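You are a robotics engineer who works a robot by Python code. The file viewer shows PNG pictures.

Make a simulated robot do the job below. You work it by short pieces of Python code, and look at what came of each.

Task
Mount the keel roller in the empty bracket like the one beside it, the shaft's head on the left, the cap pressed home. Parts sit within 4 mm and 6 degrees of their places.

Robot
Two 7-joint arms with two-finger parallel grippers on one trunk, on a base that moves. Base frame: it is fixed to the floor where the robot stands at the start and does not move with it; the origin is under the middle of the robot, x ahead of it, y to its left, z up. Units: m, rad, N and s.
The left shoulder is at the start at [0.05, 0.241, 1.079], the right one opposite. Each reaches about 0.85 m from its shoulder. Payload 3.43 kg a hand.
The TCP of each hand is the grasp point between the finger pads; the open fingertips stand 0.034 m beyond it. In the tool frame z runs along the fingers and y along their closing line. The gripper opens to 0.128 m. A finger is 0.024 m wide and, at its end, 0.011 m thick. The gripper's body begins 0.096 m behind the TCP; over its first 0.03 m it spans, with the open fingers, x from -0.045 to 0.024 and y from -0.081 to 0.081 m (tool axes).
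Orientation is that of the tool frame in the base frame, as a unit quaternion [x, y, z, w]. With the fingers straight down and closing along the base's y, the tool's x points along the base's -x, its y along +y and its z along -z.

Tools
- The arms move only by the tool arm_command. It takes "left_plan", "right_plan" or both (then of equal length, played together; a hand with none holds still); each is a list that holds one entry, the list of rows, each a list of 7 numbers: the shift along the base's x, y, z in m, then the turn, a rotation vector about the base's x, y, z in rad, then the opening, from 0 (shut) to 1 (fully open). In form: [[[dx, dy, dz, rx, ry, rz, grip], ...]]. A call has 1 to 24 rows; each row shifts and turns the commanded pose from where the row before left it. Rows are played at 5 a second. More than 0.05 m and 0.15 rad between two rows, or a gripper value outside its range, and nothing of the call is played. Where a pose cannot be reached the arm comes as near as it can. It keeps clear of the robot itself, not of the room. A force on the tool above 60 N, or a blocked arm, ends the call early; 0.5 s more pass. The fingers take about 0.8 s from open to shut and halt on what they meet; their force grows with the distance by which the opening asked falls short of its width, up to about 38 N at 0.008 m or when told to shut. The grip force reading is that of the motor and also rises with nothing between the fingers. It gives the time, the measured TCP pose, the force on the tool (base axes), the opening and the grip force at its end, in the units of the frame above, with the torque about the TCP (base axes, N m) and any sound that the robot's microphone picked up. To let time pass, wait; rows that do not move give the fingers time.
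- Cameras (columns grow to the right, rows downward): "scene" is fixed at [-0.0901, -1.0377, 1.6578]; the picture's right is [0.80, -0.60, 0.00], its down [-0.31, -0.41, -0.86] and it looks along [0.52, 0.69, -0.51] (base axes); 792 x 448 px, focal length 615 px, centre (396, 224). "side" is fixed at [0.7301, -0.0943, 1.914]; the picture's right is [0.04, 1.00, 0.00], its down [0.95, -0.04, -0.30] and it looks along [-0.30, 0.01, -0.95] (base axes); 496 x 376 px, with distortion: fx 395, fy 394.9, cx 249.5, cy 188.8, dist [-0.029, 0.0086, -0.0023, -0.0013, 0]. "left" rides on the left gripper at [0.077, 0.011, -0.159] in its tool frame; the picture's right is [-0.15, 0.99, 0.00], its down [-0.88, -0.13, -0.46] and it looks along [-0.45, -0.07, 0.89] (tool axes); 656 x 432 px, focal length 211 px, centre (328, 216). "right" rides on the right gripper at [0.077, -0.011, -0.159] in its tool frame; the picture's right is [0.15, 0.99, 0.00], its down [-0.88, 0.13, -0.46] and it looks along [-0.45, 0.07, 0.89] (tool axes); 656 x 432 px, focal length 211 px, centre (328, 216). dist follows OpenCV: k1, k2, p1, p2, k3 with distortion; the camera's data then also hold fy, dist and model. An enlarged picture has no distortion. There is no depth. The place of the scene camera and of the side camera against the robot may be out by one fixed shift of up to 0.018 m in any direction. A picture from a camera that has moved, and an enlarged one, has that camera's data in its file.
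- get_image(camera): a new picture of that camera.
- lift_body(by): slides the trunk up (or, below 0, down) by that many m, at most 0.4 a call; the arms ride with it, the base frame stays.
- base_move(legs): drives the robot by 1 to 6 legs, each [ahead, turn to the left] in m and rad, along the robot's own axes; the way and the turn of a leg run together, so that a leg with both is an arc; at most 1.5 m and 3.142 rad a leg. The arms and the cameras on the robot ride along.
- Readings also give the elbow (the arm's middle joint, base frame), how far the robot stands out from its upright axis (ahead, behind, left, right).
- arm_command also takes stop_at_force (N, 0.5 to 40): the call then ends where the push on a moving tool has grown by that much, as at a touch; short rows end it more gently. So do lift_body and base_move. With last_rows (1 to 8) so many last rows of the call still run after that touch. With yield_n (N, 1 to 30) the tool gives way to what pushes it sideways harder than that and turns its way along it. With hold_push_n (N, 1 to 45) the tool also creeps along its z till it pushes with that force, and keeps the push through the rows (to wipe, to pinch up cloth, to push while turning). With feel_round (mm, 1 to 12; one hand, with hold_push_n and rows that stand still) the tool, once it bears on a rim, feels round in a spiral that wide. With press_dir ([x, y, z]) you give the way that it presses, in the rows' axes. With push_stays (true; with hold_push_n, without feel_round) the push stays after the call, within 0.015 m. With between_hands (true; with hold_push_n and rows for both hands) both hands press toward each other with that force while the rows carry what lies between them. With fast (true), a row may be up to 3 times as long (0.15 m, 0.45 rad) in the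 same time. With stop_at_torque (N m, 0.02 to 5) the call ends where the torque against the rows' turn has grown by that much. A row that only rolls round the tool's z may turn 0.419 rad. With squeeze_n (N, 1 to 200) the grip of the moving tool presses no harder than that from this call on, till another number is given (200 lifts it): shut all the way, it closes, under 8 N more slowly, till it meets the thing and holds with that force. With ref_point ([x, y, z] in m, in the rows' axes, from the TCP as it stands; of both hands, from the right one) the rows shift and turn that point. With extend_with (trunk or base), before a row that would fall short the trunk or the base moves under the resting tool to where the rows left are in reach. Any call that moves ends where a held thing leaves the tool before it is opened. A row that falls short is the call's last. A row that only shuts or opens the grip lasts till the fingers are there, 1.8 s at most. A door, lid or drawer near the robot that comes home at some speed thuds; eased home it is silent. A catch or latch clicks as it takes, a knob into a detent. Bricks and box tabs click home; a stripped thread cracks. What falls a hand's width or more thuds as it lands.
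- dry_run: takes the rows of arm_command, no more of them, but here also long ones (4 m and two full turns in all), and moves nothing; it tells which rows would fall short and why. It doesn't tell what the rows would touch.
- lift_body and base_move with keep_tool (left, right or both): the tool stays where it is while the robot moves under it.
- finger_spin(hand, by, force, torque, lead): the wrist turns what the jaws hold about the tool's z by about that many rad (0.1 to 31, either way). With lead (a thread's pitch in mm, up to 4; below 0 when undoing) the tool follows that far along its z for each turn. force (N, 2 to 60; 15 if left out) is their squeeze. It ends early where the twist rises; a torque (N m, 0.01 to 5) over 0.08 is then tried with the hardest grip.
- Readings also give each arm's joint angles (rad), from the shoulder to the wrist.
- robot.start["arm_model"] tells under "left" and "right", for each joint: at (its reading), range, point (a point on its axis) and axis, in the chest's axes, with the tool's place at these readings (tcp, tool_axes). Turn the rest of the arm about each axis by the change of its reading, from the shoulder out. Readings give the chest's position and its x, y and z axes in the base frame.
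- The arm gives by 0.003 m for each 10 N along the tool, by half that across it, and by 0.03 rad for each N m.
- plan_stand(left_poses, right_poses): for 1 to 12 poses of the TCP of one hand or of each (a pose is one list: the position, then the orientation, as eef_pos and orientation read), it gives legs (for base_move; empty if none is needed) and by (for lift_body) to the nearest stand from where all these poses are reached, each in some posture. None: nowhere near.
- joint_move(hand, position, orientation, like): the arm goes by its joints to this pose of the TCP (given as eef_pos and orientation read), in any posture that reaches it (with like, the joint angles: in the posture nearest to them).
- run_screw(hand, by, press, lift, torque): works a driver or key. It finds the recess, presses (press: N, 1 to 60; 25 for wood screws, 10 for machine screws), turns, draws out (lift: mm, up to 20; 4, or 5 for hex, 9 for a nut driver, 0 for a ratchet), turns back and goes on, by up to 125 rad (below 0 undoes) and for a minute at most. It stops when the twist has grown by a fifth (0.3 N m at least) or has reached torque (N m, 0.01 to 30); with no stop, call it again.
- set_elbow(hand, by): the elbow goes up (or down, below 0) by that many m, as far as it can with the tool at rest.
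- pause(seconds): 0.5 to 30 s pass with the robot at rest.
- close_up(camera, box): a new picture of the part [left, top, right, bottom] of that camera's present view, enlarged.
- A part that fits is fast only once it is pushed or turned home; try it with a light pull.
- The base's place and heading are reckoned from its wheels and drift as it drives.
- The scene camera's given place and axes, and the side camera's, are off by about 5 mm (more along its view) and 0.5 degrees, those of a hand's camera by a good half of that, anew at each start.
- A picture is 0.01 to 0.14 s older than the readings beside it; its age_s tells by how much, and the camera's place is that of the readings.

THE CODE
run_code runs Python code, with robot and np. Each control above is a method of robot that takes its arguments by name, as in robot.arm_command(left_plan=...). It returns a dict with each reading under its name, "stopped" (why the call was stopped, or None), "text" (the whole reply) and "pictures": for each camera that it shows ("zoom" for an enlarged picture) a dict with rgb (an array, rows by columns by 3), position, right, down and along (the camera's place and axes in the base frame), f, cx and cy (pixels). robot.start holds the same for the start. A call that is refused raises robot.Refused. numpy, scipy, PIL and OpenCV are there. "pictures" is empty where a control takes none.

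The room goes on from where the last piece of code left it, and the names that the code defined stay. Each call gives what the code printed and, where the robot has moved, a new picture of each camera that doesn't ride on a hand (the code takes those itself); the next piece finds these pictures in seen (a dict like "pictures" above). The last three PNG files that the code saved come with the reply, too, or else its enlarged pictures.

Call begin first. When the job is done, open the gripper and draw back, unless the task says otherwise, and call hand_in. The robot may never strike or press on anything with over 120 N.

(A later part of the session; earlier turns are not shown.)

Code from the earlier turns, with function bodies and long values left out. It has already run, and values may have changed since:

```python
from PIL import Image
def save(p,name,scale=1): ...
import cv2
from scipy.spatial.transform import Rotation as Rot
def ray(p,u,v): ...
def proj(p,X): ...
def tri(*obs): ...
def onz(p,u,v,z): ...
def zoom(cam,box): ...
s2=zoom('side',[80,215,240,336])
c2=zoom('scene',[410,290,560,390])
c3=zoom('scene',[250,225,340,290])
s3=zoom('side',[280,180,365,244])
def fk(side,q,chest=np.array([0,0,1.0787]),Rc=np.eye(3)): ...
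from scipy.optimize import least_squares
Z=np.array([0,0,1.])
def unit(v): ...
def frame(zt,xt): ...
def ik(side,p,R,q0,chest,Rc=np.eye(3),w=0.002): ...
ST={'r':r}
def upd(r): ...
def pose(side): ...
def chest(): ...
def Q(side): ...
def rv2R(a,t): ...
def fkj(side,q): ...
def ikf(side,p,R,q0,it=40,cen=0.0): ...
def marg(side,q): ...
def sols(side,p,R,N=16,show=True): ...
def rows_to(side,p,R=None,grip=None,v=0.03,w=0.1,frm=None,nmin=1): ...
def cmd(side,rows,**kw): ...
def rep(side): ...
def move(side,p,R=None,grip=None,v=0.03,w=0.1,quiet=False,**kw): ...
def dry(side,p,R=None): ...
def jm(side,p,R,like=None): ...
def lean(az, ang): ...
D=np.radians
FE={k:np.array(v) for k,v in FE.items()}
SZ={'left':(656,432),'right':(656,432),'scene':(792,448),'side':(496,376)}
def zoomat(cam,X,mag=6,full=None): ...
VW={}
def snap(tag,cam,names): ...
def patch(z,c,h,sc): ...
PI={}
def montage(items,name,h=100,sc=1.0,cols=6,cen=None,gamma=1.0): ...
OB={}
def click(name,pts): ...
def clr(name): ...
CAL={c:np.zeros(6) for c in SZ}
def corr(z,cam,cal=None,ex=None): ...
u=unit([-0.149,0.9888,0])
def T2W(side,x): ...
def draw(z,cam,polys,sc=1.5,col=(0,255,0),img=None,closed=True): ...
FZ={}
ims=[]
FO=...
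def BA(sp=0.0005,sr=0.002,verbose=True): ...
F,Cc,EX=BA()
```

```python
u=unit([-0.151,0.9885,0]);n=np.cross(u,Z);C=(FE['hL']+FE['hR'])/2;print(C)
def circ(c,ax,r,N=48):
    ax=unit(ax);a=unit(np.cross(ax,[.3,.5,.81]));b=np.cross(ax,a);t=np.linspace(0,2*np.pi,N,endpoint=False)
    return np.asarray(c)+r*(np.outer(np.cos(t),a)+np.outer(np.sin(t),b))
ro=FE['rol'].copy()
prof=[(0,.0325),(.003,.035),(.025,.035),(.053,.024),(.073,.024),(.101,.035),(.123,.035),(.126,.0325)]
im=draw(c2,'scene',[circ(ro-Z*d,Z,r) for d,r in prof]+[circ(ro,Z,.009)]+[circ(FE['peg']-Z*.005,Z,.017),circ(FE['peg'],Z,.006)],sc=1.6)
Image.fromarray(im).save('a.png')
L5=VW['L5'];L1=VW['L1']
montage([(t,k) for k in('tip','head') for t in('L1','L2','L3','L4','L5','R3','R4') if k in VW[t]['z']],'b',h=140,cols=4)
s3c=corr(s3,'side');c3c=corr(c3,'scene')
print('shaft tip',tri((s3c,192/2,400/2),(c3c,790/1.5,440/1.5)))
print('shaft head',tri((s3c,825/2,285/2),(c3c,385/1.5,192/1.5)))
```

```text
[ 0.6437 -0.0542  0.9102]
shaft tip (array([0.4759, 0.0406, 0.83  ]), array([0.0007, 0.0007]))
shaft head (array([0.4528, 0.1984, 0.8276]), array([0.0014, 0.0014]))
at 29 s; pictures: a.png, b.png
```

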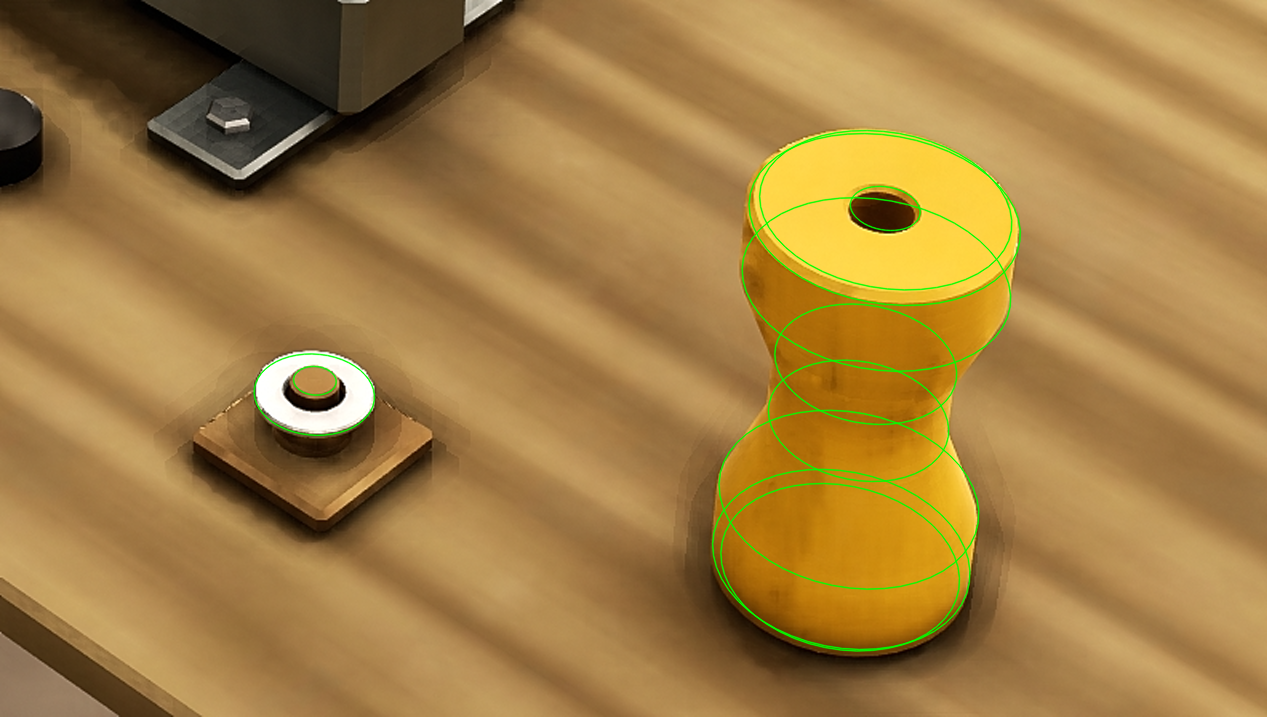

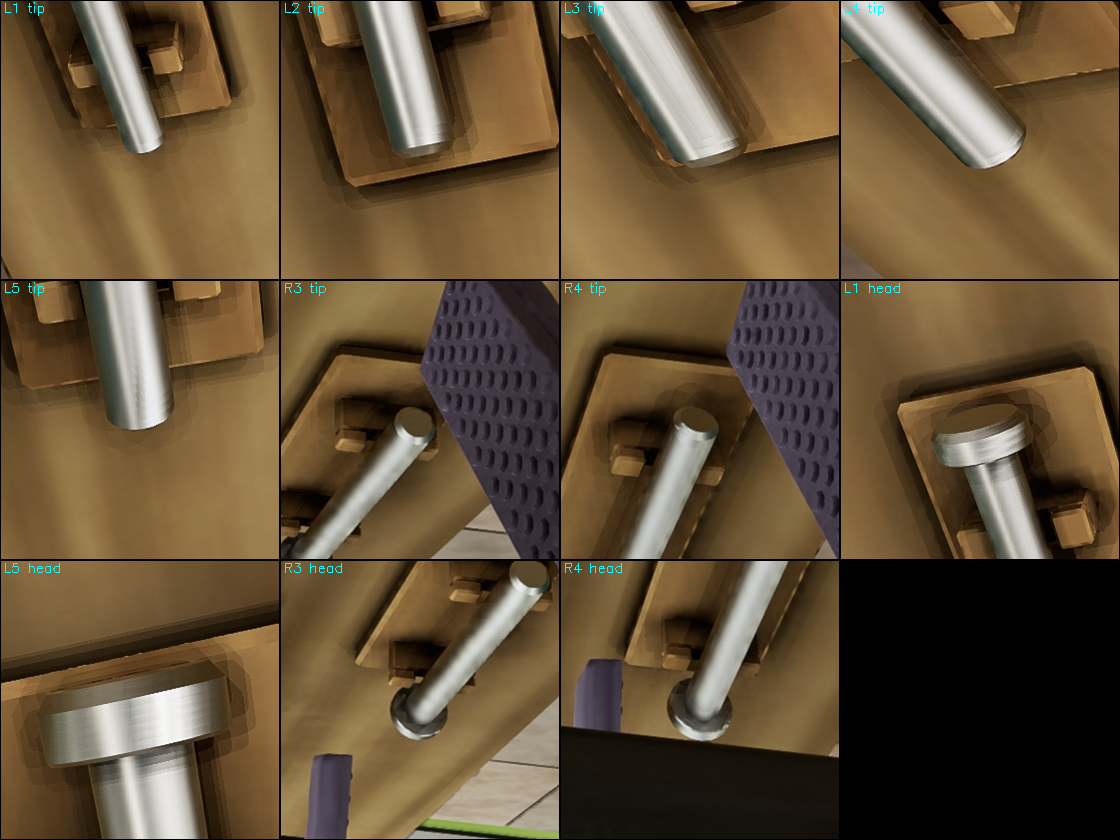

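```python
def shaftpolys(tip,d,L=.160,r=.008,hr=.014,ht=.008):
    return [circ(tip,d,r-.0015),circ(tip+d*.0015,d,r),circ(tip+d*L,d,r),circ(tip+d*L,d,hr),circ(tip+d*(L+ht),d,hr)]
def tiles(items,polys,name,h=140,cols=4,sc=1):
    out=[]
    for z,cam,X in items:
        im=draw(z,cam,polys,sc=sc);c=proj(corr(z,cam),X)*sc
        out.append(patch({'rgb':im},np.round(c),h,1))
    while len(out)%cols: out.append(np.zeros_like(out[0]))
    Image.fromarray(np.vstack([np.hstack(out[i:i+cols]) for i in range(0,len(out),cols)])).save(name+'.png')
def vz(t,k):
    z=dict(VW[t]['z'][k])
    if t in EX:
        z2=corr(z,VW[t]['cam'],np.zeros(6),EX[t]);return z2
    return z
tip=np.array([0.4759,0.0406,0.8295])
items=[(vz(t,k),VW[t]['cam'],tip if k=='tip' else tip+.162*u) for k in('tip','head') for t in('L1','L2','L3','L4','L5','R3','R4') if k in VW[t]['z']]+[(s3,'side',tip),(s3,'side',tip+.162*u),(c3,'scene',tip),(c3,'scene',tip+.162*u)]
tiles(items,shaftpolys(tip,u),'a',h=140,cols=5,sc=1.2)
```

```text
at 29 s; pictures: a.png
```

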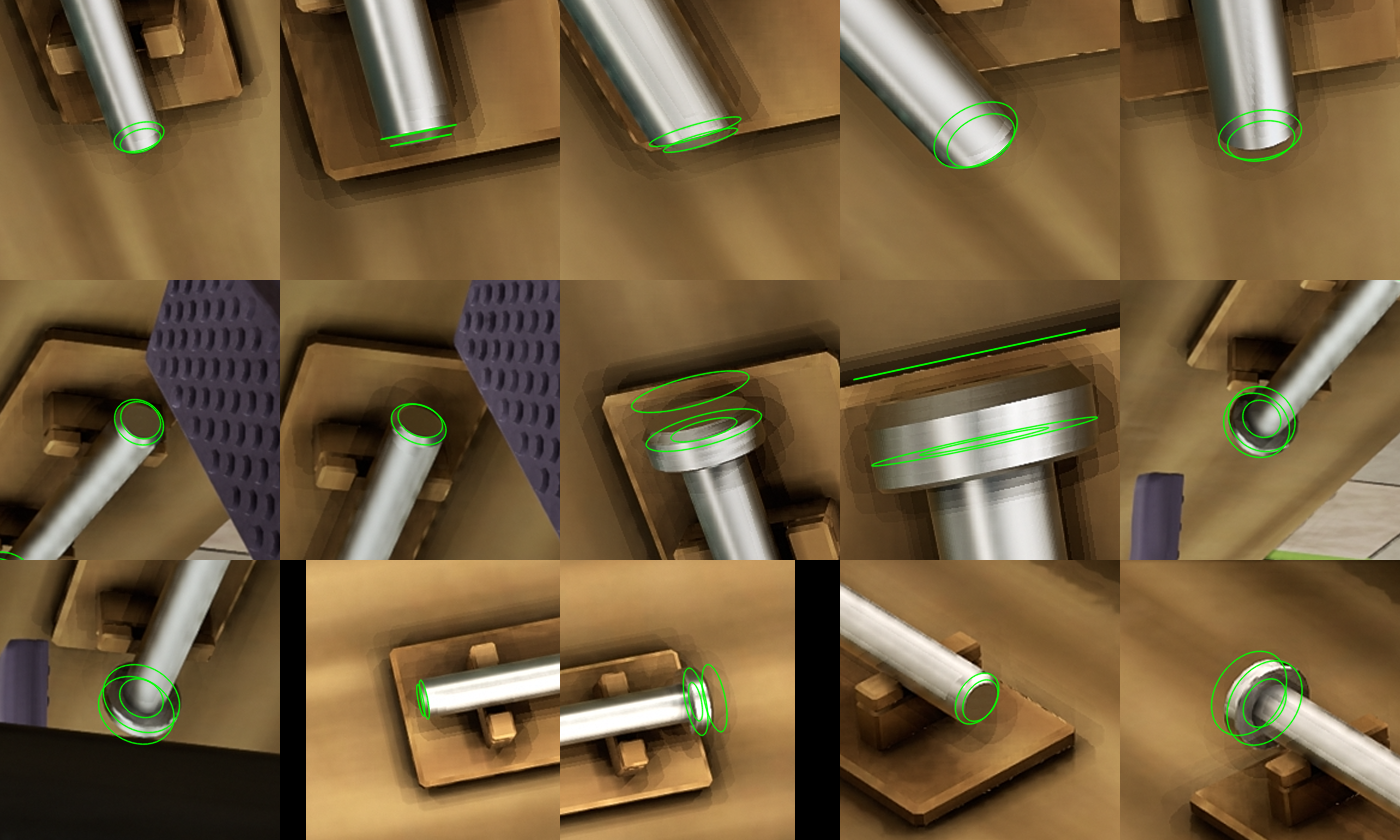

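```python
from scipy.spatial.transform import Slerp
def simpath(side,q,wps,cen=.05):
    p0,R0=fkj(side,q)[:2]
    for p,R in wps:
        k=int(max(np.linalg.norm(p-p0)/.03,Rot.from_matrix(R@R0.T).magnitude()/.1))+1;rv=Rot.from_matrix(R@R0.T).as_rotvec();mm=9;me=0;ez=9
        for i in range(1,k+1):
            q,e=ikf(side,p0+(p-p0)*i/k,Rot.from_rotvec(rv*i/k).as_matrix()@R0,q,it=12,cen=cen);mm=min(mm,marg(side,q));me=max(me,e);ez=min(ez,fkj(side,q)[2][3][2])
        print(np.round(p,3),np.round(q,2),'marg',round(mm,2),'err',round(me,4),'elbow z min',round(ez,2));p0,R0=p,R
    return q
Rg=frame(n,Z);pg=np.array([ro[0],ro[1],.863])-0.015*n
Rh=frame(lean(n,D(25)),-u)
pI=np.array([.60,-.50,1.06]);RI=frame(lean(n,D(55)),Z)
q=np.array([0.29,1.65,-1.22,2.1,-1.24,-1.01,-0.53]);qg,_=ikf('right',pg,Rg,q)
qI=simpath('right',qg,[(pg-.09*n,Rg),(pg-.09*n+.06*Z,frame(lean(n,D(70)),Z)),(pI,RI)])
print()
simpath('right',qg,[(pg+.06*Z,Rg),(pg+.16*Z+.04*n,frame(lean(n,D(65)),Z)),(C-.25*u+.14*Z,frame(lean(n,D(45)),-u)),(C+.1*Z,Rh),(C,Rh)])
```

```text
[ 0.527 -0.482  0.863] [ 0.21  1.83 -1.5   2.21 -1.47 -1.31 -0.39] marg 0.3 err 0.0 elbow z min 1.12
[ 0.527 -0.482  0.923] [ 0.55  2.3  -1.44  2.48 -1.26 -0.61 -0.29] marg 0.04 err 0.0 elbow z min 1.17
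[ 0.6  -0.5   1.06] [ 0.99  2.13 -0.79  2.18 -1.37  0.66  0.24] marg 0.04 err 0.0001 elbow z min 1.18

[ 0.616 -0.468  0.923] [ 0.37  1.86 -1.23  2.23 -1.22 -0.96 -0.45] marg 0.28 err 0.0 elbow z min 1.13
[ 0.656 -0.462  1.023] [ 0.33  2.26 -0.61  2.24  0.05 -0.19 -1.08] marg 0.2 err 0.0 elbow z min 1.17
[ 0.681 -0.301  1.05 ] [-0.47  2.13  0.74  2.08  1.45 -0.99 -0.56] marg 0.23 err 0.0 elbow z min 1.13
[ 0.644 -0.054  1.01 ] [-1.15  2.57  1.52  1.69  1.54 -1.51 -0.26] marg 0.0 err 0.1207 elbow z min 1.19
[ 0.644 -0.054  0.91 ] [-1.15  2.57  1.28  1.79  1.44 -1.26 -0.12] marg 0.0 err 0.1267 elbow z min 1.18
at 29 s; pictures: none, as the robot has not moved
```

```python
move('right',np.array([.46,-.62,1.10]),frame(lean(n,D(25)),-u))
p=np.array([.47,-.62,1.0]);o=sols('right',p,Rg,N=24)
q,e=ikf('right',p,Rg,[0.21,1.6,-1.5,2.21,-1.47,-1.31,-0.39]);print(q,e)
```

```text
right t 31.5 p [ 0.4613 -0.6202  1.0977] z [ 0.4168  0.0698 -0.9063] x [ 0.1555 -0.9878 -0.0045] F [-0.1, -1.3, -0.1] T [-0.01, 0.0, 0.01] w 0.1279 g 0.1 q [ 1.18  2.09 -0.61  1.72  1.99 -1.7  -1.74]
   0.46 [-0.43  0.35  1.49  2.06 -1.28  1.2  -0.81] elbow [ 0.1  -0.46  0.82]
   0.46 [-0.42  0.35  1.49  2.06  1.85 -1.22  2.34] elbow [ 0.11 -0.46  0.82]
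   0.2 [ 0.27  2.36 -1.67  2.06 -1.73 -1.41  0.31] elbow [ 0.17 -0.55  1.28]
   0.16 [ 0.68  2.41 -1.76  2.06  1.21  1.11 -2.75] elbow [ 0.09 -0.55  1.24]
   0.1 [ 2.86  0.79  1.61  2.06 -1.5  -1.81  0.3 ] elbow [ 0.29 -0.54  1.27]
[ 0.176   2.358  -1.6474  2.057  -1.6838 -1.4785  0.3029] 4.0763524615720395e-05
at 32 s; pictures: scene, side
```

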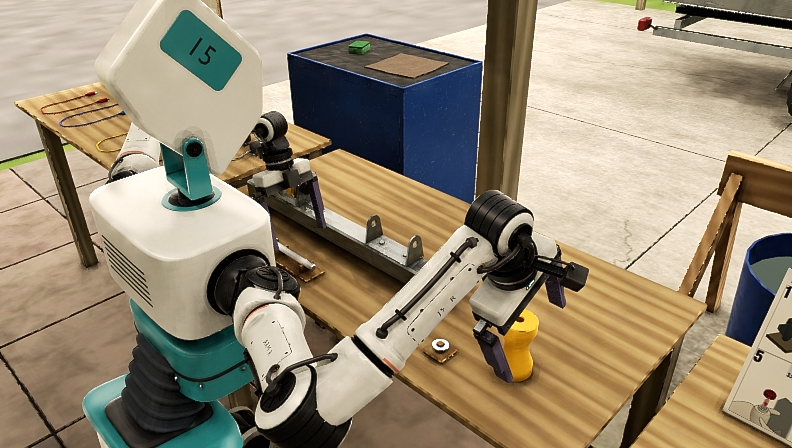

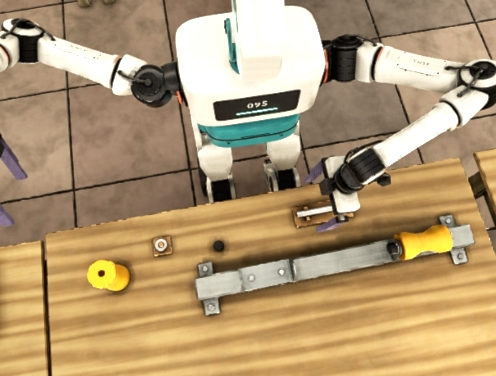

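```python
p=np.array([.47,-.60,0.97]);q,e=ikf('right',p,Rg,[0.3,2.1,-1.55,2.1,-1.6,-1.3,0.1]);print(q,e)
jm('right',p,Rg,q)
im=robot.get_image(camera='right')['pictures']['right'];save(im,'a.png',1.5)
```

```text
[ 0.2612  2.2844 -1.6892  2.1007 -1.7039 -1.4211  0.1857] 2.3409394471602457e-07
right t 37.2 p [ 0.4692 -0.5983  0.969 ] z [0.9886 0.1508 0.0011] x [-0.0017  0.0041  1.    ] F [-0.3, -1.2, 0.1] T [0.0, 0.02, 0.02] w 0.1279 g 0.0 q [ 0.29  2.28 -1.7   2.1  -1.71 -1.4   0.18]
at 37 s; pictures: scene, side, a.png
```

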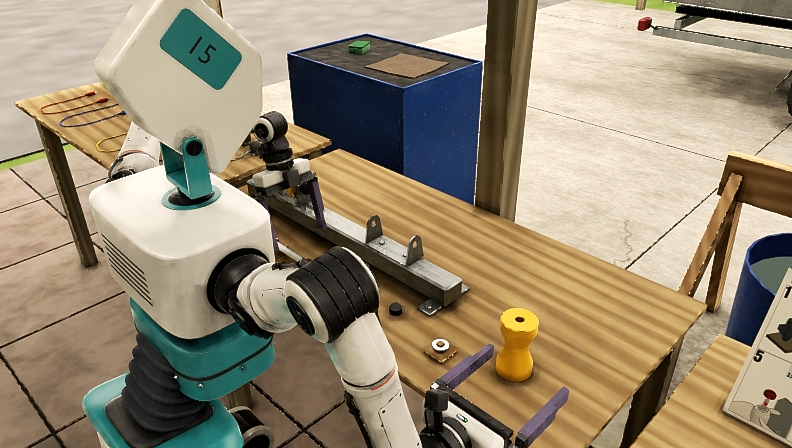

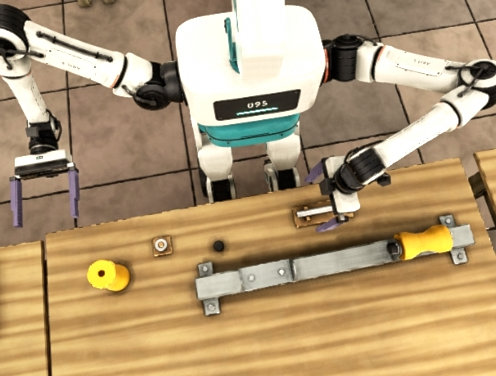

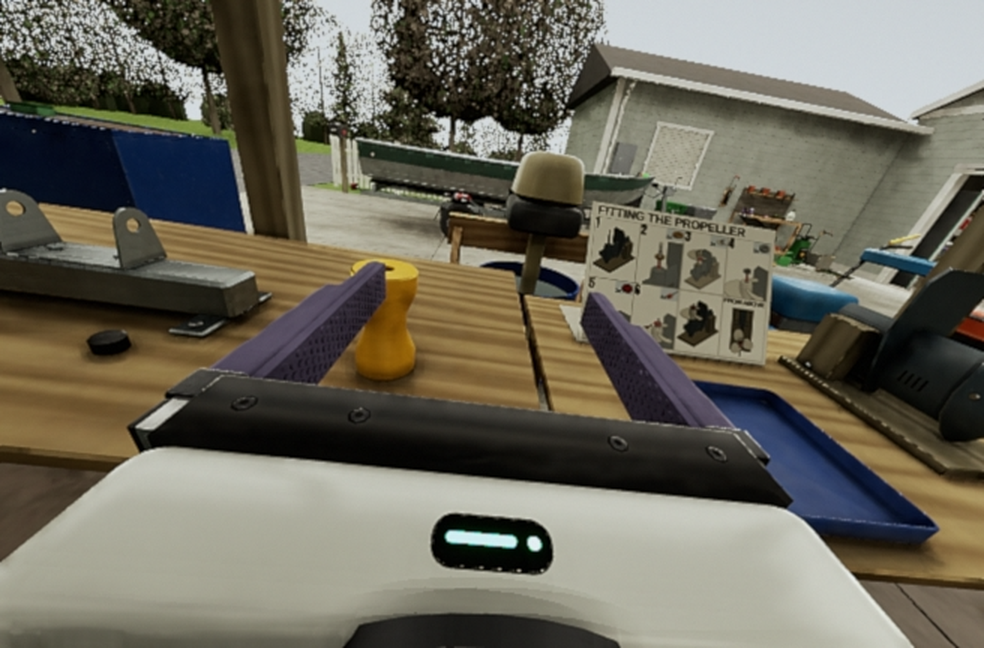

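```python
snap('R5','right',['hL','hR','cap','fN','rol'])
move('right',pg-.09*n+.04*Z,Rg)
snap('R6','right',['rol','cap','fN','hR','peg'])
move('right',pg-.09*n,Rg)
full=snap('R7','right',['rol'])
prof=[(0,.0335),(.002,.035),(.025,.035),(.054,.024),(.074,.024),(.103,.035),(.126,.035),(.128,.0335)]
zr=zoomat('right',ro-Z*.064,mag=3)
Image.fromarray(draw(zr,'right',[circ(ro-Z*d,Z,r) for d,r in prof]+[circ(ro,Z,.009)],sc=2)).save('a.png')
save(zr,'c.png',2)
montage([('R5','hL'),('R5','hR'),('R5','cap'),('R5','fN'),('R6','rol'),('R6','cap'),('R6','fN'),('R6','peg')],'b',h=100,cols=4,sc=1.5)
```

```text
right t 38.8 p [ 0.5288 -0.4833  0.9035] z [ 0.9885  0.1509 -0.0027] x [ 0.0029 -0.0012  1.    ] F [-0.1, 0.3, 0.1] T [-0.01, -0.01, -0.04] w 0.1279 g 0.2 q [ 0.35  1.97 -1.57  2.32 -1.47 -1.23 -0.36]
right t 39.7 p [ 0.5278 -0.4821  0.8626] z [0.9885 0.1509 0.0001] x [ 0.0001 -0.0014  1.    ] F [-0.6, 0.4, 0.6] T [-0.02, -0.01, -0.02] w 0.1279 g 0.1 q [ 0.33  1.83 -1.6   2.22 -1.48 -1.28 -0.4 ]
at 40 s; pictures: scene, side, a.png, c.png, b.png
```

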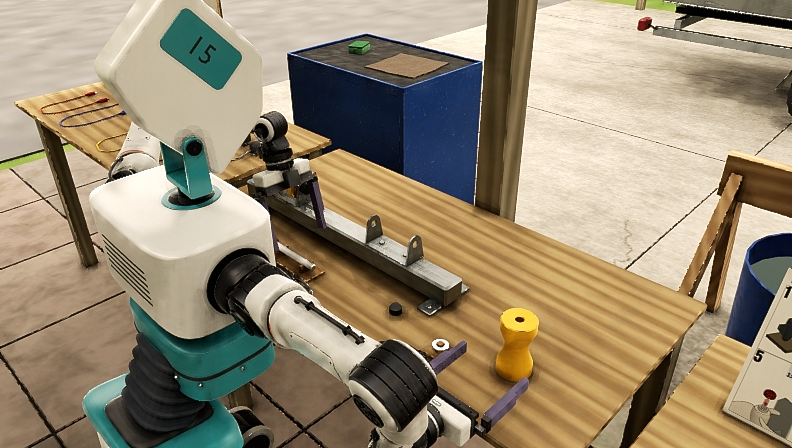

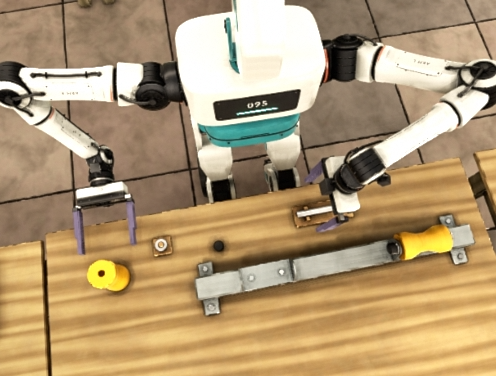

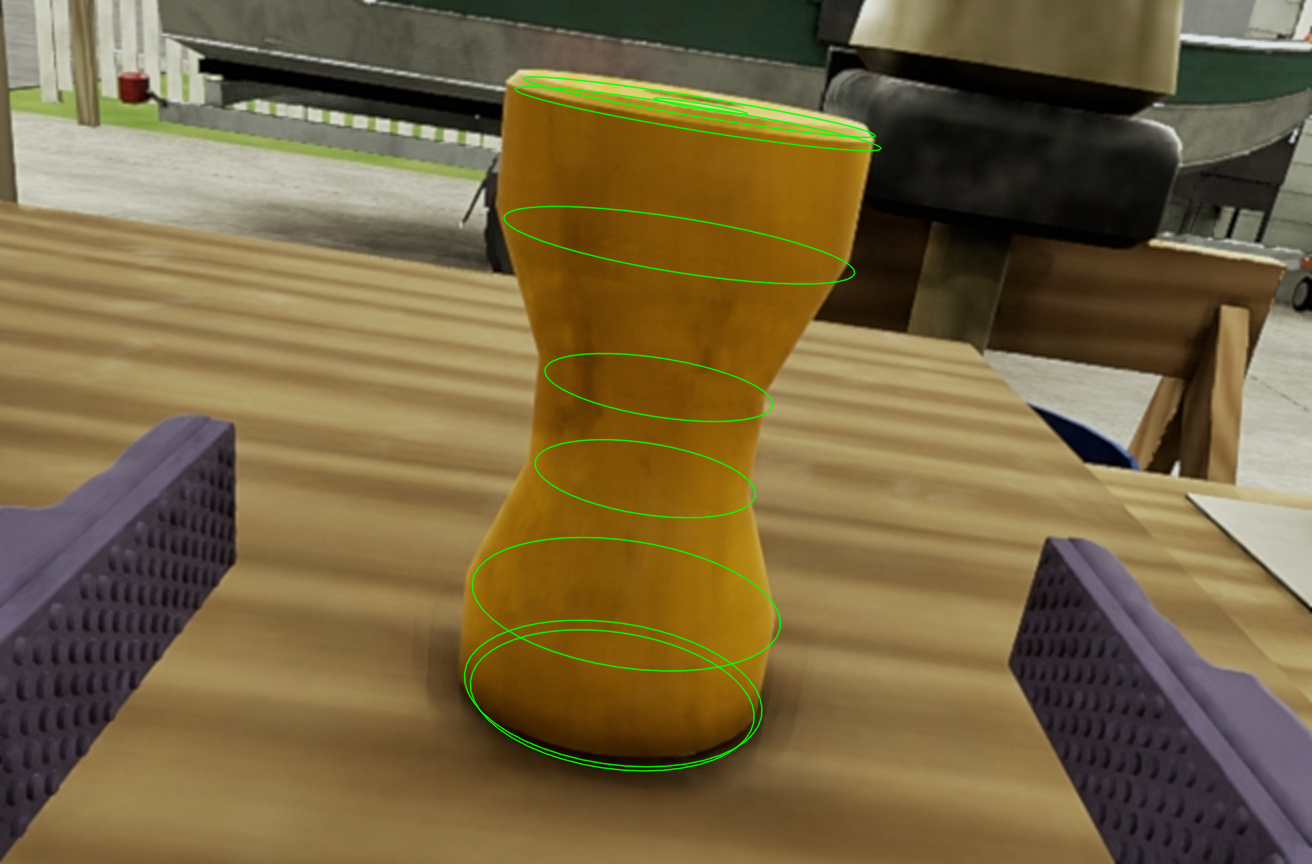

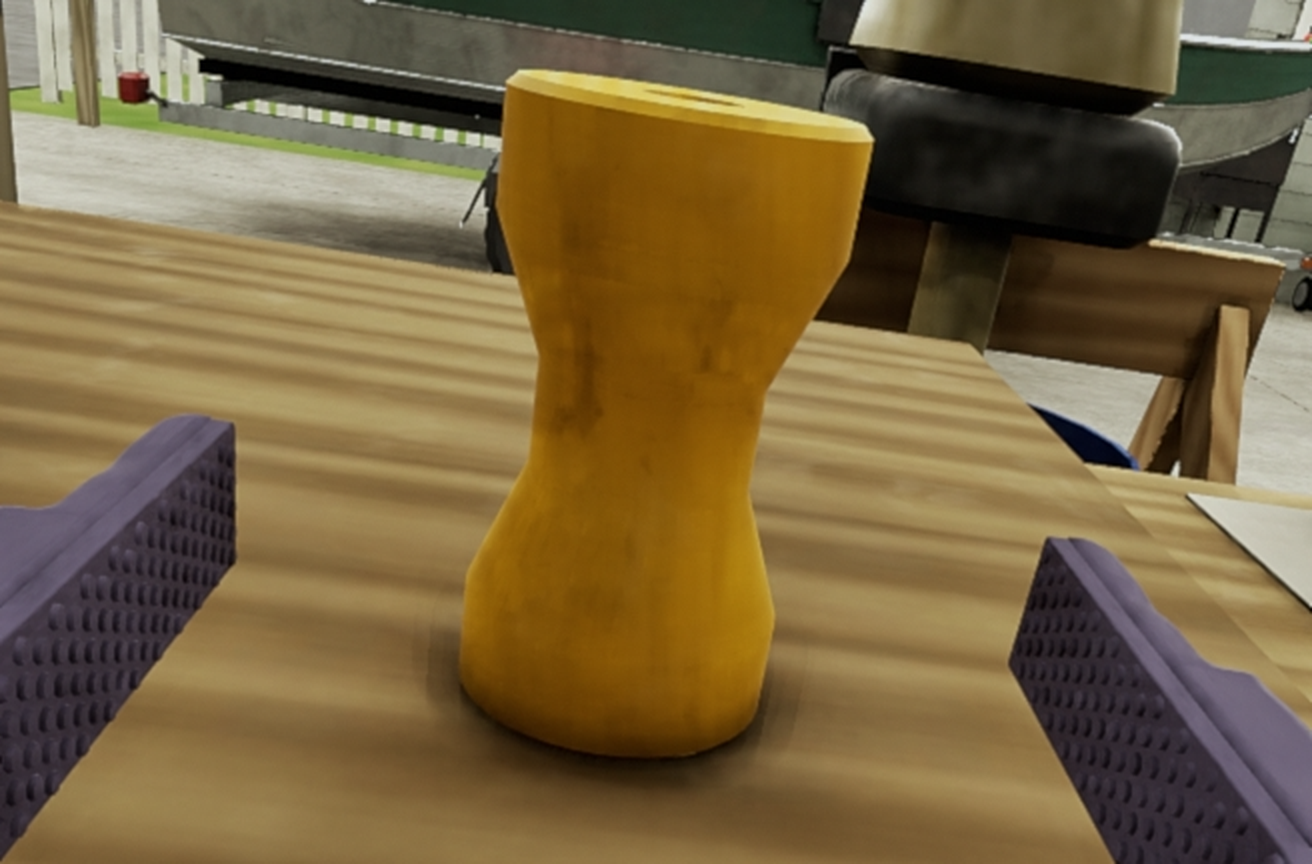

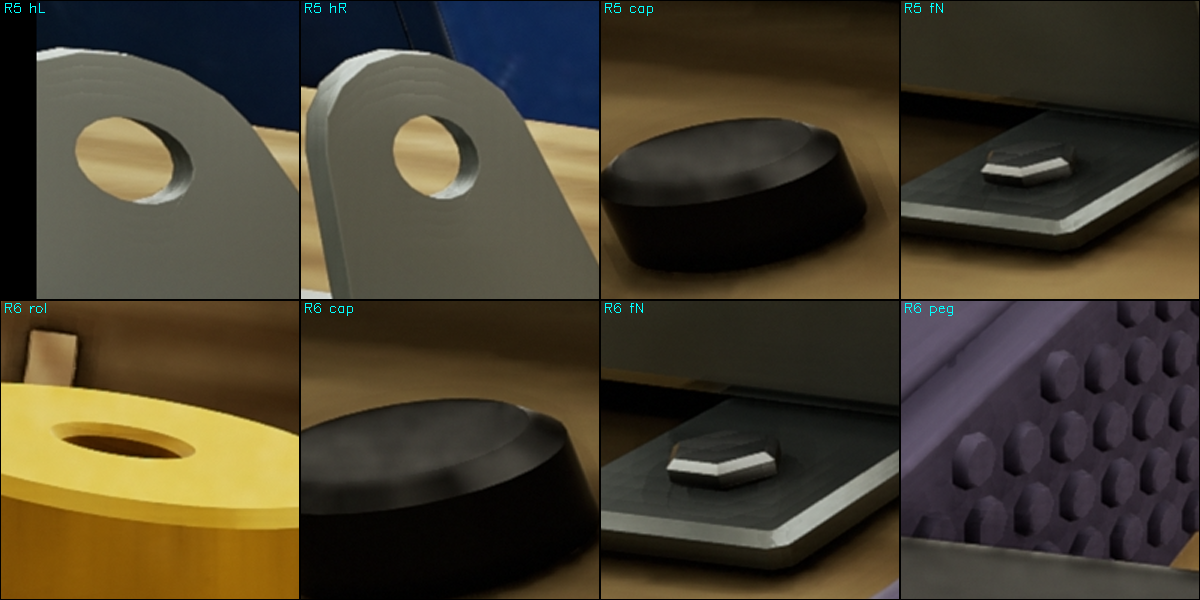

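```python
clr('a');clr('c')
for k in [k for k in PI if k[0]=='b' and k[1]>=8]: del PI[k]
click('b',[(134,160),(436,157),(1029,154),(123,441),(723,447)])
F,Cc,EX=BA();FE.update(F);CAL.update(Cc)
print(unit(F['hL']-F['hR']),np.linalg.norm(F['hL']-F['hR']),unit(F['fF']-F['fN']))
```

```text
rms px 0.5529719197066535 chi2 57.06780401958622 th [0.0037 0.0116 0.0003 0.034 ] finger res [-1.7305 -0.2175 -1.2264 -0.5328 -0.0492  0.227  -0.6764  1.65   -0.1238  0.9894 -0.2946 -1.57   -1.04   -0.6825 -2.7032  0.7003]
bL [ 0.6377 -0.0152  0.8689] [0.0004 0.0006 0.0007]
bR [ 0.65   -0.0939  0.8679] [0.0004 0.0007 0.0008]
cap [ 0.5541 -0.1818  0.8162] [0.0004 0.0005 0.0006]
fF [ 0.7193 -0.2041  0.812 ] [0.0004 0.0005 0.0006]
fN [ 0.6164 -0.2198  0.8126] [0.0004 0.0005 0.0005]
hL [0.6335 0.0125 0.9102] [0.0003 0.0005 0.0005]
hR [ 0.6539 -0.1213  0.9098] [0.0003 0.0004 0.0005]
peg [ 0.5461 -0.3414  0.8254] [0.0005 0.0005 0.0008]
rol [ 0.6309 -0.4652  0.9259] [0.0006 0.0005 0.0006]
left [-0.0009  0.0023 -0.0045 -0.0035  0.      0.0034]
right [ 0.0021  0.001   0.0027  0.0019 -0.0006  0.0015]
scene [-0.0004 -0.0003 -0.0107  0.0014 -0.002   0.0018]
side [-0.006   0.0086 -0.003   0.0028 -0.0012  0.0019]
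L1 [-0.0001  0.0001 -0.0001  0.0003  0.0005 -0.0009]
L2 [ 0.0002 -0.0001 -0.0002  0.0005 -0.0006  0.0012]
L3 [ 0.0003  0.0003 -0.0001  0.0005 -0.0017  0.001 ]
L4 [ 0.0004 -0.0001  0.0003 -0.0011 -0.0008  0.0009]
R1 [-0.0001  0.0007 -0.0002  0.0017 -0.0007 -0.0005]
R2 [ 0.0001  0.0002  0.0002  0.0018 -0.0008  0.0011]
R3 [-0.0007 -0.0003 -0.0004 -0.0021  0.002   0.0016]
R4 [-0.0001 -0.0003  0.0002 -0.0012 -0.0003  0.0026]
R5 [ 0.     -0.      0.0001  0.0018 -0.0005 -0.001 ]
R6 [-0.0002 -0.0004  0.0001  0.0004  0.0003 -0.0007]
[-0.1505  0.9886  0.0023] 0.13538463265023773 [ 0.9886  0.1506 -0.0049]
at 40 s; pictures: none, as the robot has not moved
```

```python
from scipy.ndimage import map_coordinates,gaussian_filter
def hulls(zc,c,ax,prof):
    cs=[proj(zc,circ(c+ax*s,ax,r,40)) for s,r in prof]
    return [cv2.convexHull(np.vstack(cs[i:i+2]).astype(np.float32))[:,0,:].astype(float) for i in range(len(cs)-1)]
def sdist(H,pts):
    out=[]
    for h in H:
        e=np.roll(h,-1,0)-h;l=np.linalg.norm(e,axis=1);ok=l>1e-6;e=e[ok]/l[ok,None];hh=h[ok]
        nn=np.stack([e[:,1],-e[:,0]],1)
        if ((hh.mean(0)-hh)*nn).sum(1).mean()>0: nn=-nn
        out.append((pts@nn.T-(hh*nn).sum(1)).max(1))
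    return np.min(out,0)
def edges(zc,H,chan,rad=10,step=6,thr=.02,sign=-1):
    S=np.zeros(chan.shape,np.uint8)
    for h in H: cv2.fillConvexPoly(S,np.round(np.clip(h,-3000,3000)*16).astype(np.int32),255,8,4)
    cs=cv2.findContours(S,cv2.RETR_EXTERNAL,cv2.CHAIN_APPROX_NONE)[0]
    if not cs: return np.zeros((0,2))
    P=max(cs,key=len)[::step,0,:].astype(float)
    P=P[(P[:,0]>rad)&(P[:,1]>rad)&(P[:,0]<S.shape[1]-rad)&(P[:,1]<S.shape[0]-rad)]
    g=np.stack([sdist(H,P+[1,0])-sdist(H,P-[1,0]),sdist(H,P+[0,1])-sdist(H,P-[0,1])],1);g/=np.linalg.norm(g,axis=1)[:,None]+1e-9
    t=np.arange(-rad,rad+.01,.25);Qs=P[:,None]+g[:,None]*t[None,:,None]
    V=map_coordinates(chan,[Qs[...,1],Qs[...,0]],order=1);G=np.gradient(V,.25,axis=1);G=np.abs(G) if sign==0 else G*sign
    G=gaussian_filter(G,(0,2));i=G.argmax(1);ok=(G.max(1)>thr)&(i>0)&(i<len(t)-1)
    return Qs[np.arange(len(P)),i][ok]
def yel(z):
    a=gaussian_filter(z['rgb'].astype(float),(.7,.7,0));return (a[...,0]-a[...,2])/(a[...,0]+25)*1.0+(a[...,0]-a[...,2])/400
def fitrev(views,x0,model,chanf,rads=(12,6,4),sign=-1,thr=.02,prior=None):
    x=np.array(x0,float);ch=[chanf(z) for z in views]
    for rad in rads:
        E=[edges(z,hulls(z,*model(x)),c,rad,thr=thr,sign=sign) for z,c in zip(views,ch)]
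        f=lambda x:np.concatenate([sdist(hulls(z,*model(x)),e) for z,e in zip(views,E) if len(e)]+([prior(x)] if prior else []))
        def jac(x):
            f0=f(x);return np.stack([(f(x+1e-4*np.eye(len(x))[i])-f0)/1e-4 for i in range(len(x))],1)
        s=least_squares(f,x,jac=jac,loss='cauchy',f_scale=.8,x_scale=1e-3,max_nfev=15);x=s.x
    print('n',[len(e) for e in E],'med',np.median(np.abs(s.fun)))
    return x,E
def rprof(L,R=.035,Rw=.024,hw=.012,hc=.039,ch=.002): return [(-L/2,R-ch),(-L/2+ch,R),(-hc,R),(-hw,Rw),(hw,Rw),(hc,R),(L/2-ch,R),(L/2,R-ch)]
def showfit(views,E,mod,name,sc=1):
    out=[]
    for z,e in zip(views,E):
        im=z['rgb'].astype(np.uint8).copy()
        for h in hulls(z,*mod): cv2.polylines(im,[np.round(h*16).astype(np.int32)],True,(0,255,0),1,cv2.LINE_AA,4)
        for p in e: cv2.circle(im,tuple(int(round(a)) for a in p),1,(255,0,0),-1)
        o=np.zeros((448,792,3),np.uint8);o[:im.shape[0],:im.shape[1]]=im;out.append(o)
    if len(out)%2: out.append(out[0]*0)
    Image.fromarray(np.vstack([np.hstack(out[i:i+2]) for i in range(0,len(out),2)])).save(name+'.png')
views=[corr(zr,'right'),corr(c2,'scene'),corr(s2,'side')]
model=lambda x:(x[:3],Z,rprof(*x[3:8]))
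x,E=fitrev(views,[*(FE['rol']-Z*.063),.126,.035,.024,.012,.039],model,yel);print(x)
showfit(views,E,model(x),'a');RX=x
```

```text
n [117, 136, 56] med 0.5536422758565323
[ 0.6302 -0.4648  0.8627  0.1272  0.0349  0.0237  0.0121  0.039 ]
at 40 s; pictures: a.png
```

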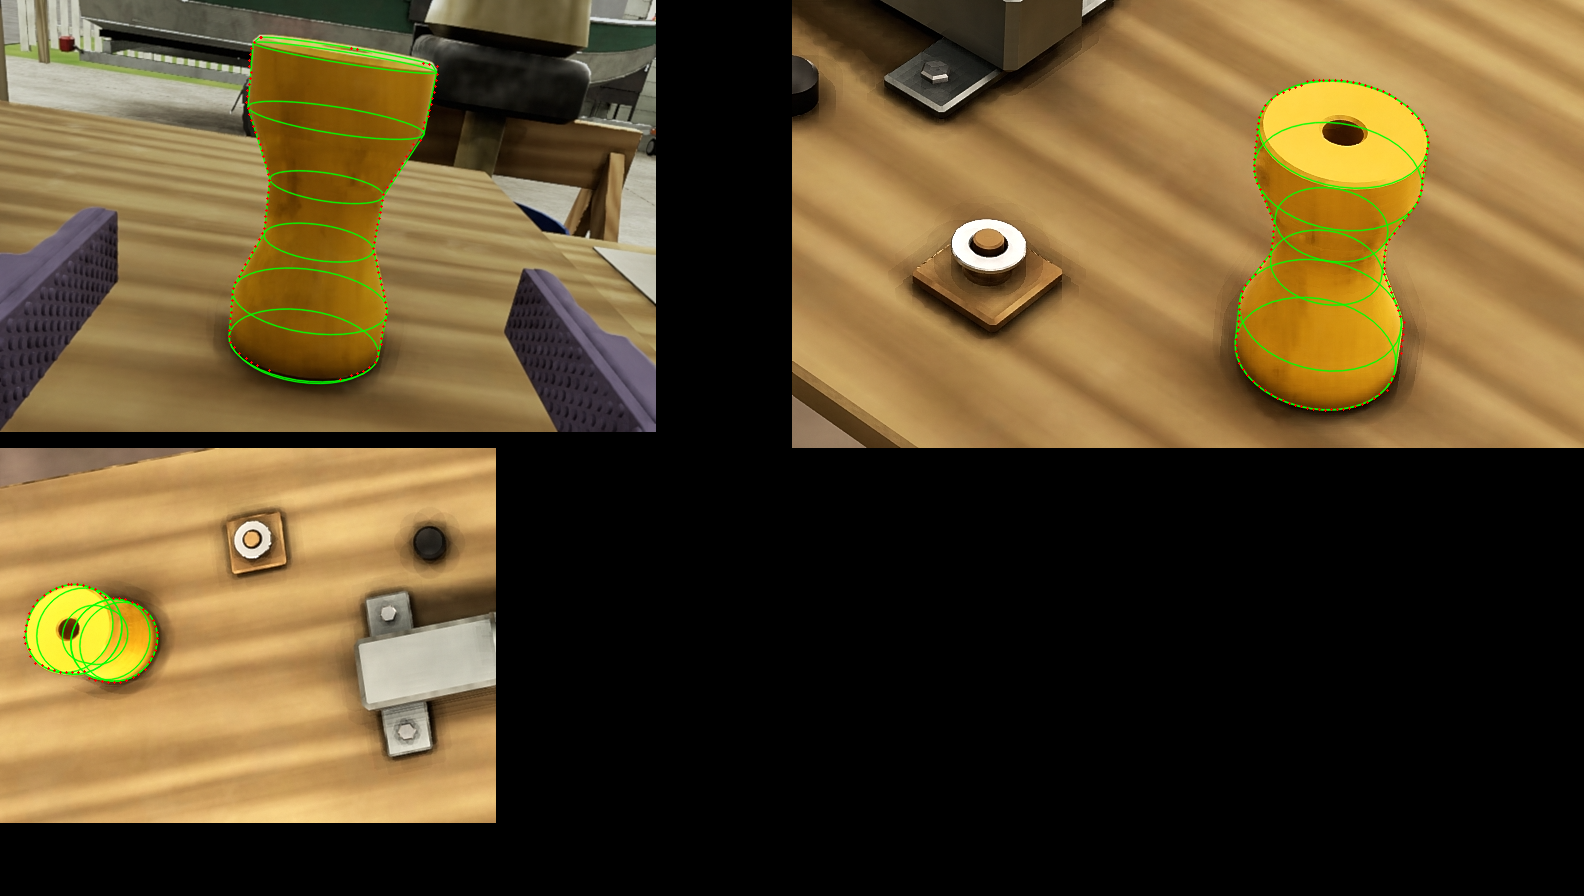

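```python
u=unit([-0.1506,0.9886,0]);n=np.cross(u,Z);C=(FE['hL']+FE['hR'])/2
rc=np.array([.6304,-.4650,.8630]);Rg=frame(n,Z);pg=rc-.012*n
move('right',pg-.02*n,Rg,grip=.8,v=.015)
move('right',pg,Rg,grip=.6,v=.01)
move('right',pg,Rg,grip=.45)
z=zoomat('right',rc,mag=2.5);save(z,'a.png',1.5)
```

```text
right t 41.1 p [ 0.5994 -0.469   0.8641] z [0.9888 0.1495 0.0002] x [ 0.0002 -0.0028  1.    ] F [-0.7, 0.4, -0.7] T [0.02, 0.02, -0.01] w 0.1019 g 0.2 q [ 0.42  1.72 -1.44  2.14 -1.34 -1.07 -0.46]
right t 42.0 p [ 0.6174 -0.4674  0.8636] z [0.9883 0.1523 0.0002] x [ 0.0002 -0.0028  1.    ] F [-0.2, 0.2, 0.2] T [0.04, 0.0, -0.01] w 0.077 g 0.0 q [ 0.44  1.69 -1.4   2.1  -1.3  -1.02 -0.48]
right t 42.9 p [ 0.6191 -0.4667  0.8629] z [0.9888 0.1495 0.0002] x [ 0.0002 -0.0028  1.    ] F [0.4, 0.3, -0.2] T [0.01, 0.0, 0.0] w 0.058 g 0.0 q [ 0.44  1.68 -1.4   2.1  -1.3  -1.01 -0.48]
at 43 s; pictures: scene, side, a.png
```

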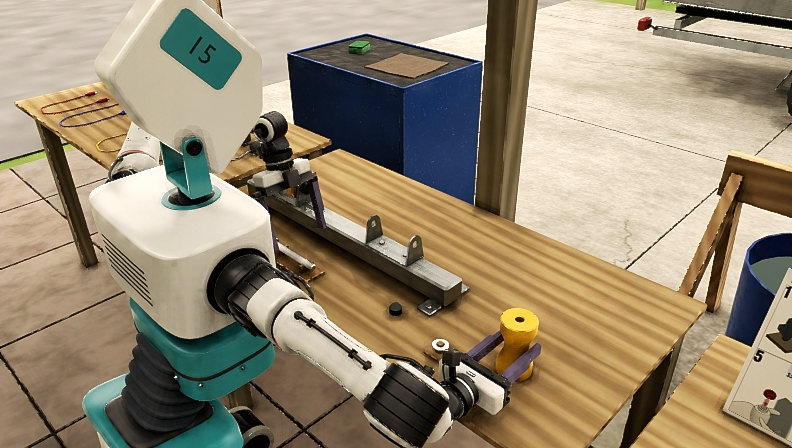

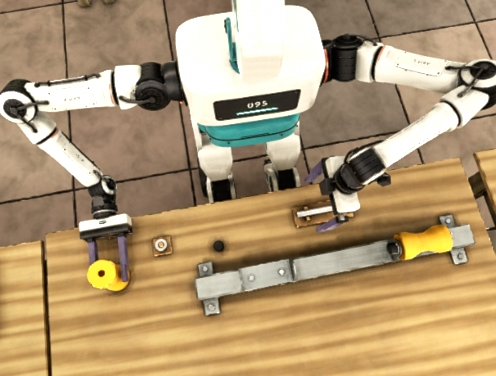

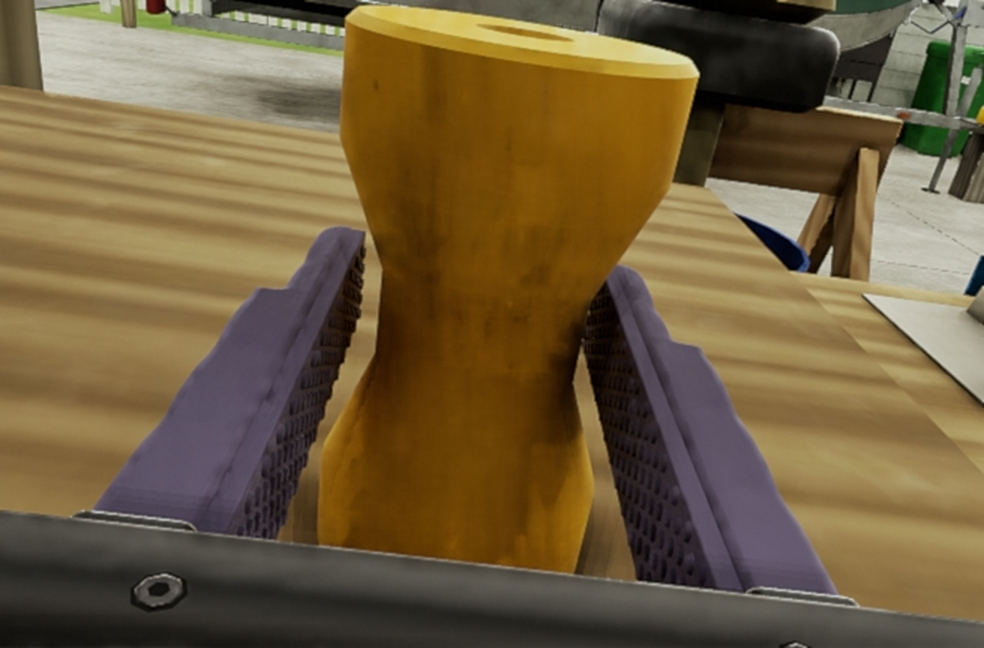

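```python
def hold(side,g,k=1,**kw): r=cmd(side,[[0,0,0,0,0,0,g]]*k,**kw);rep(side);return r
hold('right',.37);hold('right',0.0,2)
pg0=pose('right')
move('right',pg0[0]+.05*Z,Rg,v=.015)
print(upd(robot.pause(seconds=1))['right_wrist_force'])
def rollerfit(x0=None,extra=[],show='a'):
    p,R=pose('right');z=corr(zoomat('right',p+R@[.015,0,.012],mag=2.3),'right')
    model=lambda x:(p+R@x[:3],R@unit([1,x[3],x[4]]),rprof(.1265,.0349,.0237,.012,.039))
    views=[z]+[corr(zoomat(c,p+R@[0,0,.012],mag=m),c) for c,m in extra]
    x,E=fitrev(views,[0,0,.012,0,0] if x0 is None else x0,model,yel);print('in hand',x)
    if show: showfit(views,E,model(x),show)
    return x
xr=rollerfit(extra=[('scene',5),('side',4)])
```

```text
right t 43.5 p [ 0.6191 -0.467   0.8633] z [0.9885 0.1509 0.0084] x [-0.0086  0.0008  1.    ] F [-0.5, -1.8, 1.2] T [0.13, 0.04, -0.01] w 0.0488 g 5.9 q [ 0.44  1.68 -1.4   2.09 -1.31 -1.02 -0.48]
right t 44.5 p [ 0.6192 -0.4672  0.8631] z [0.989  0.1481 0.0057] x [-0.0055 -0.0018  1.    ] F [-0.2, -0.8, 2.6] T [0.13, 0.07, 0.0] w 0.048 g 35.8 q [ 0.44  1.68 -1.4   2.1  -1.31 -1.02 -0.48]
right t 45.8 p [ 0.6185 -0.4655  0.9118] z [ 0.9885  0.1509 -0.0031] x [0.0025 0.0044 1.    ] F [-0.3, 0.1, -3.8] T [0.03, 0.05, -0.01] w 0.048 g 36.2 q [ 0.48  1.82 -1.34  2.22 -1.23 -0.94 -0.49]
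[0.7, -0.8, -3.4]
n [102, 133, 67] med 0.6686226723677038
in hand [ 0.0003  0.0001  0.0109 -0.005   0.0039]
at 47 s; pictures: scene, side, a.png
```

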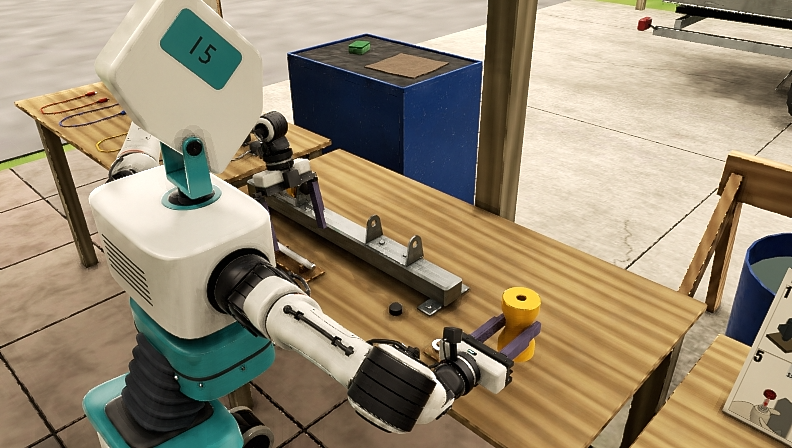

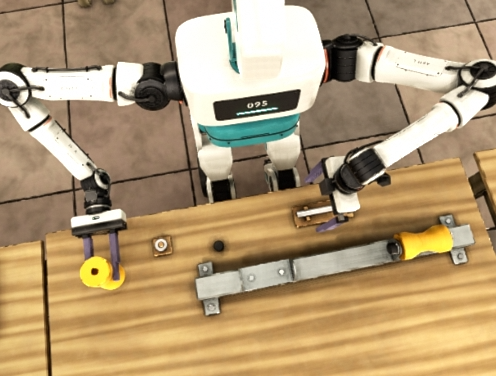

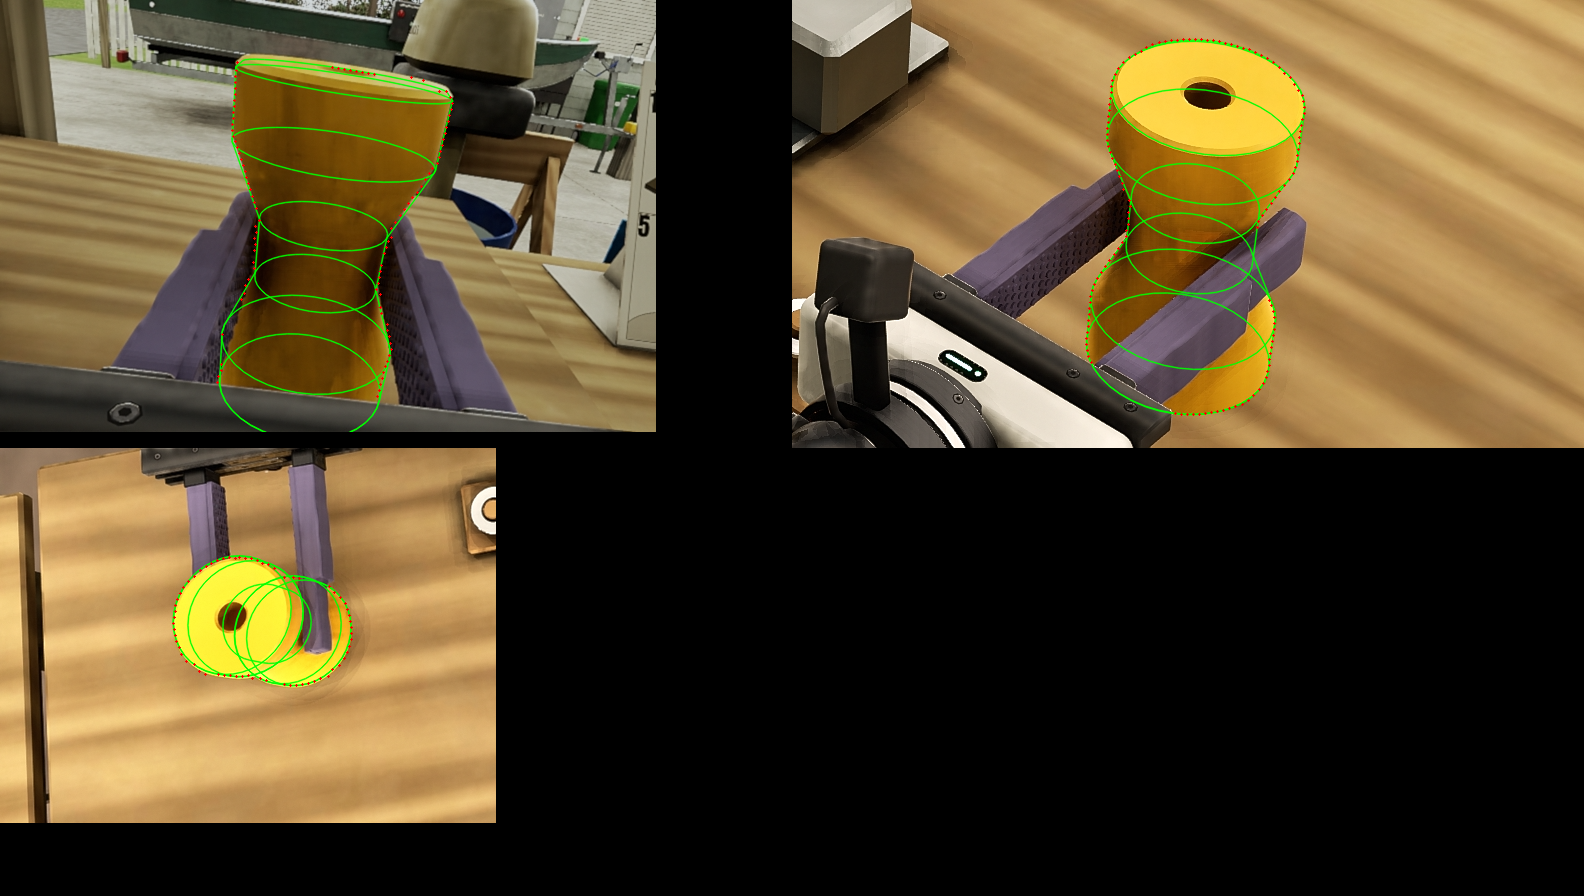

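```python
Rh=frame(lean(n,D(25)),-u)
def path(side,wps,v=.03,w=.1,grip=None):
    frm=pose(side);rows=[]
    for p,R in wps: rows+=rows_to(side,p,R,grip,v,w,frm);frm=(p,R)
    return rows
W=[(pg+.08*Z+.05*n+.04*u,frame(lean(n,D(65)),-u)),(C-.2*u+.09*Z,frame(lean(n,D(50)),-u)),(C+.09*Z,Rh),(C,Rh)]
simpath('right',Q('right'),W)
print(robot.dry_run(right_plan=[path('right',W,v=.1,w=.3)])['text'])
```

```text
[ 0.662 -0.42   0.943] [ 0.67  1.79 -0.91  2.3   0.36 -0.54 -0.18] marg 0.15 err 0.0 elbow z min 1.13
[ 0.674 -0.252  1.   ] [ 1.31  1.   -0.99  2.23  0.89 -1.53 -0.53] marg 0.17 err 0.0 elbow z min 1.01
[ 0.644 -0.054  1.   ] [ 1.99  0.33 -1.66  1.65  1.55 -1.47 -0.27] marg 0.33 err 0.0 elbow z min 1.07
[ 0.644 -0.054  0.91 ] [ 1.82  0.34 -1.72  1.73  1.36 -1.38 -0.17] marg 0.58 err 0.0 elbow z min 1.15
every row is in reach
at 47 s; pictures: scene, side
```

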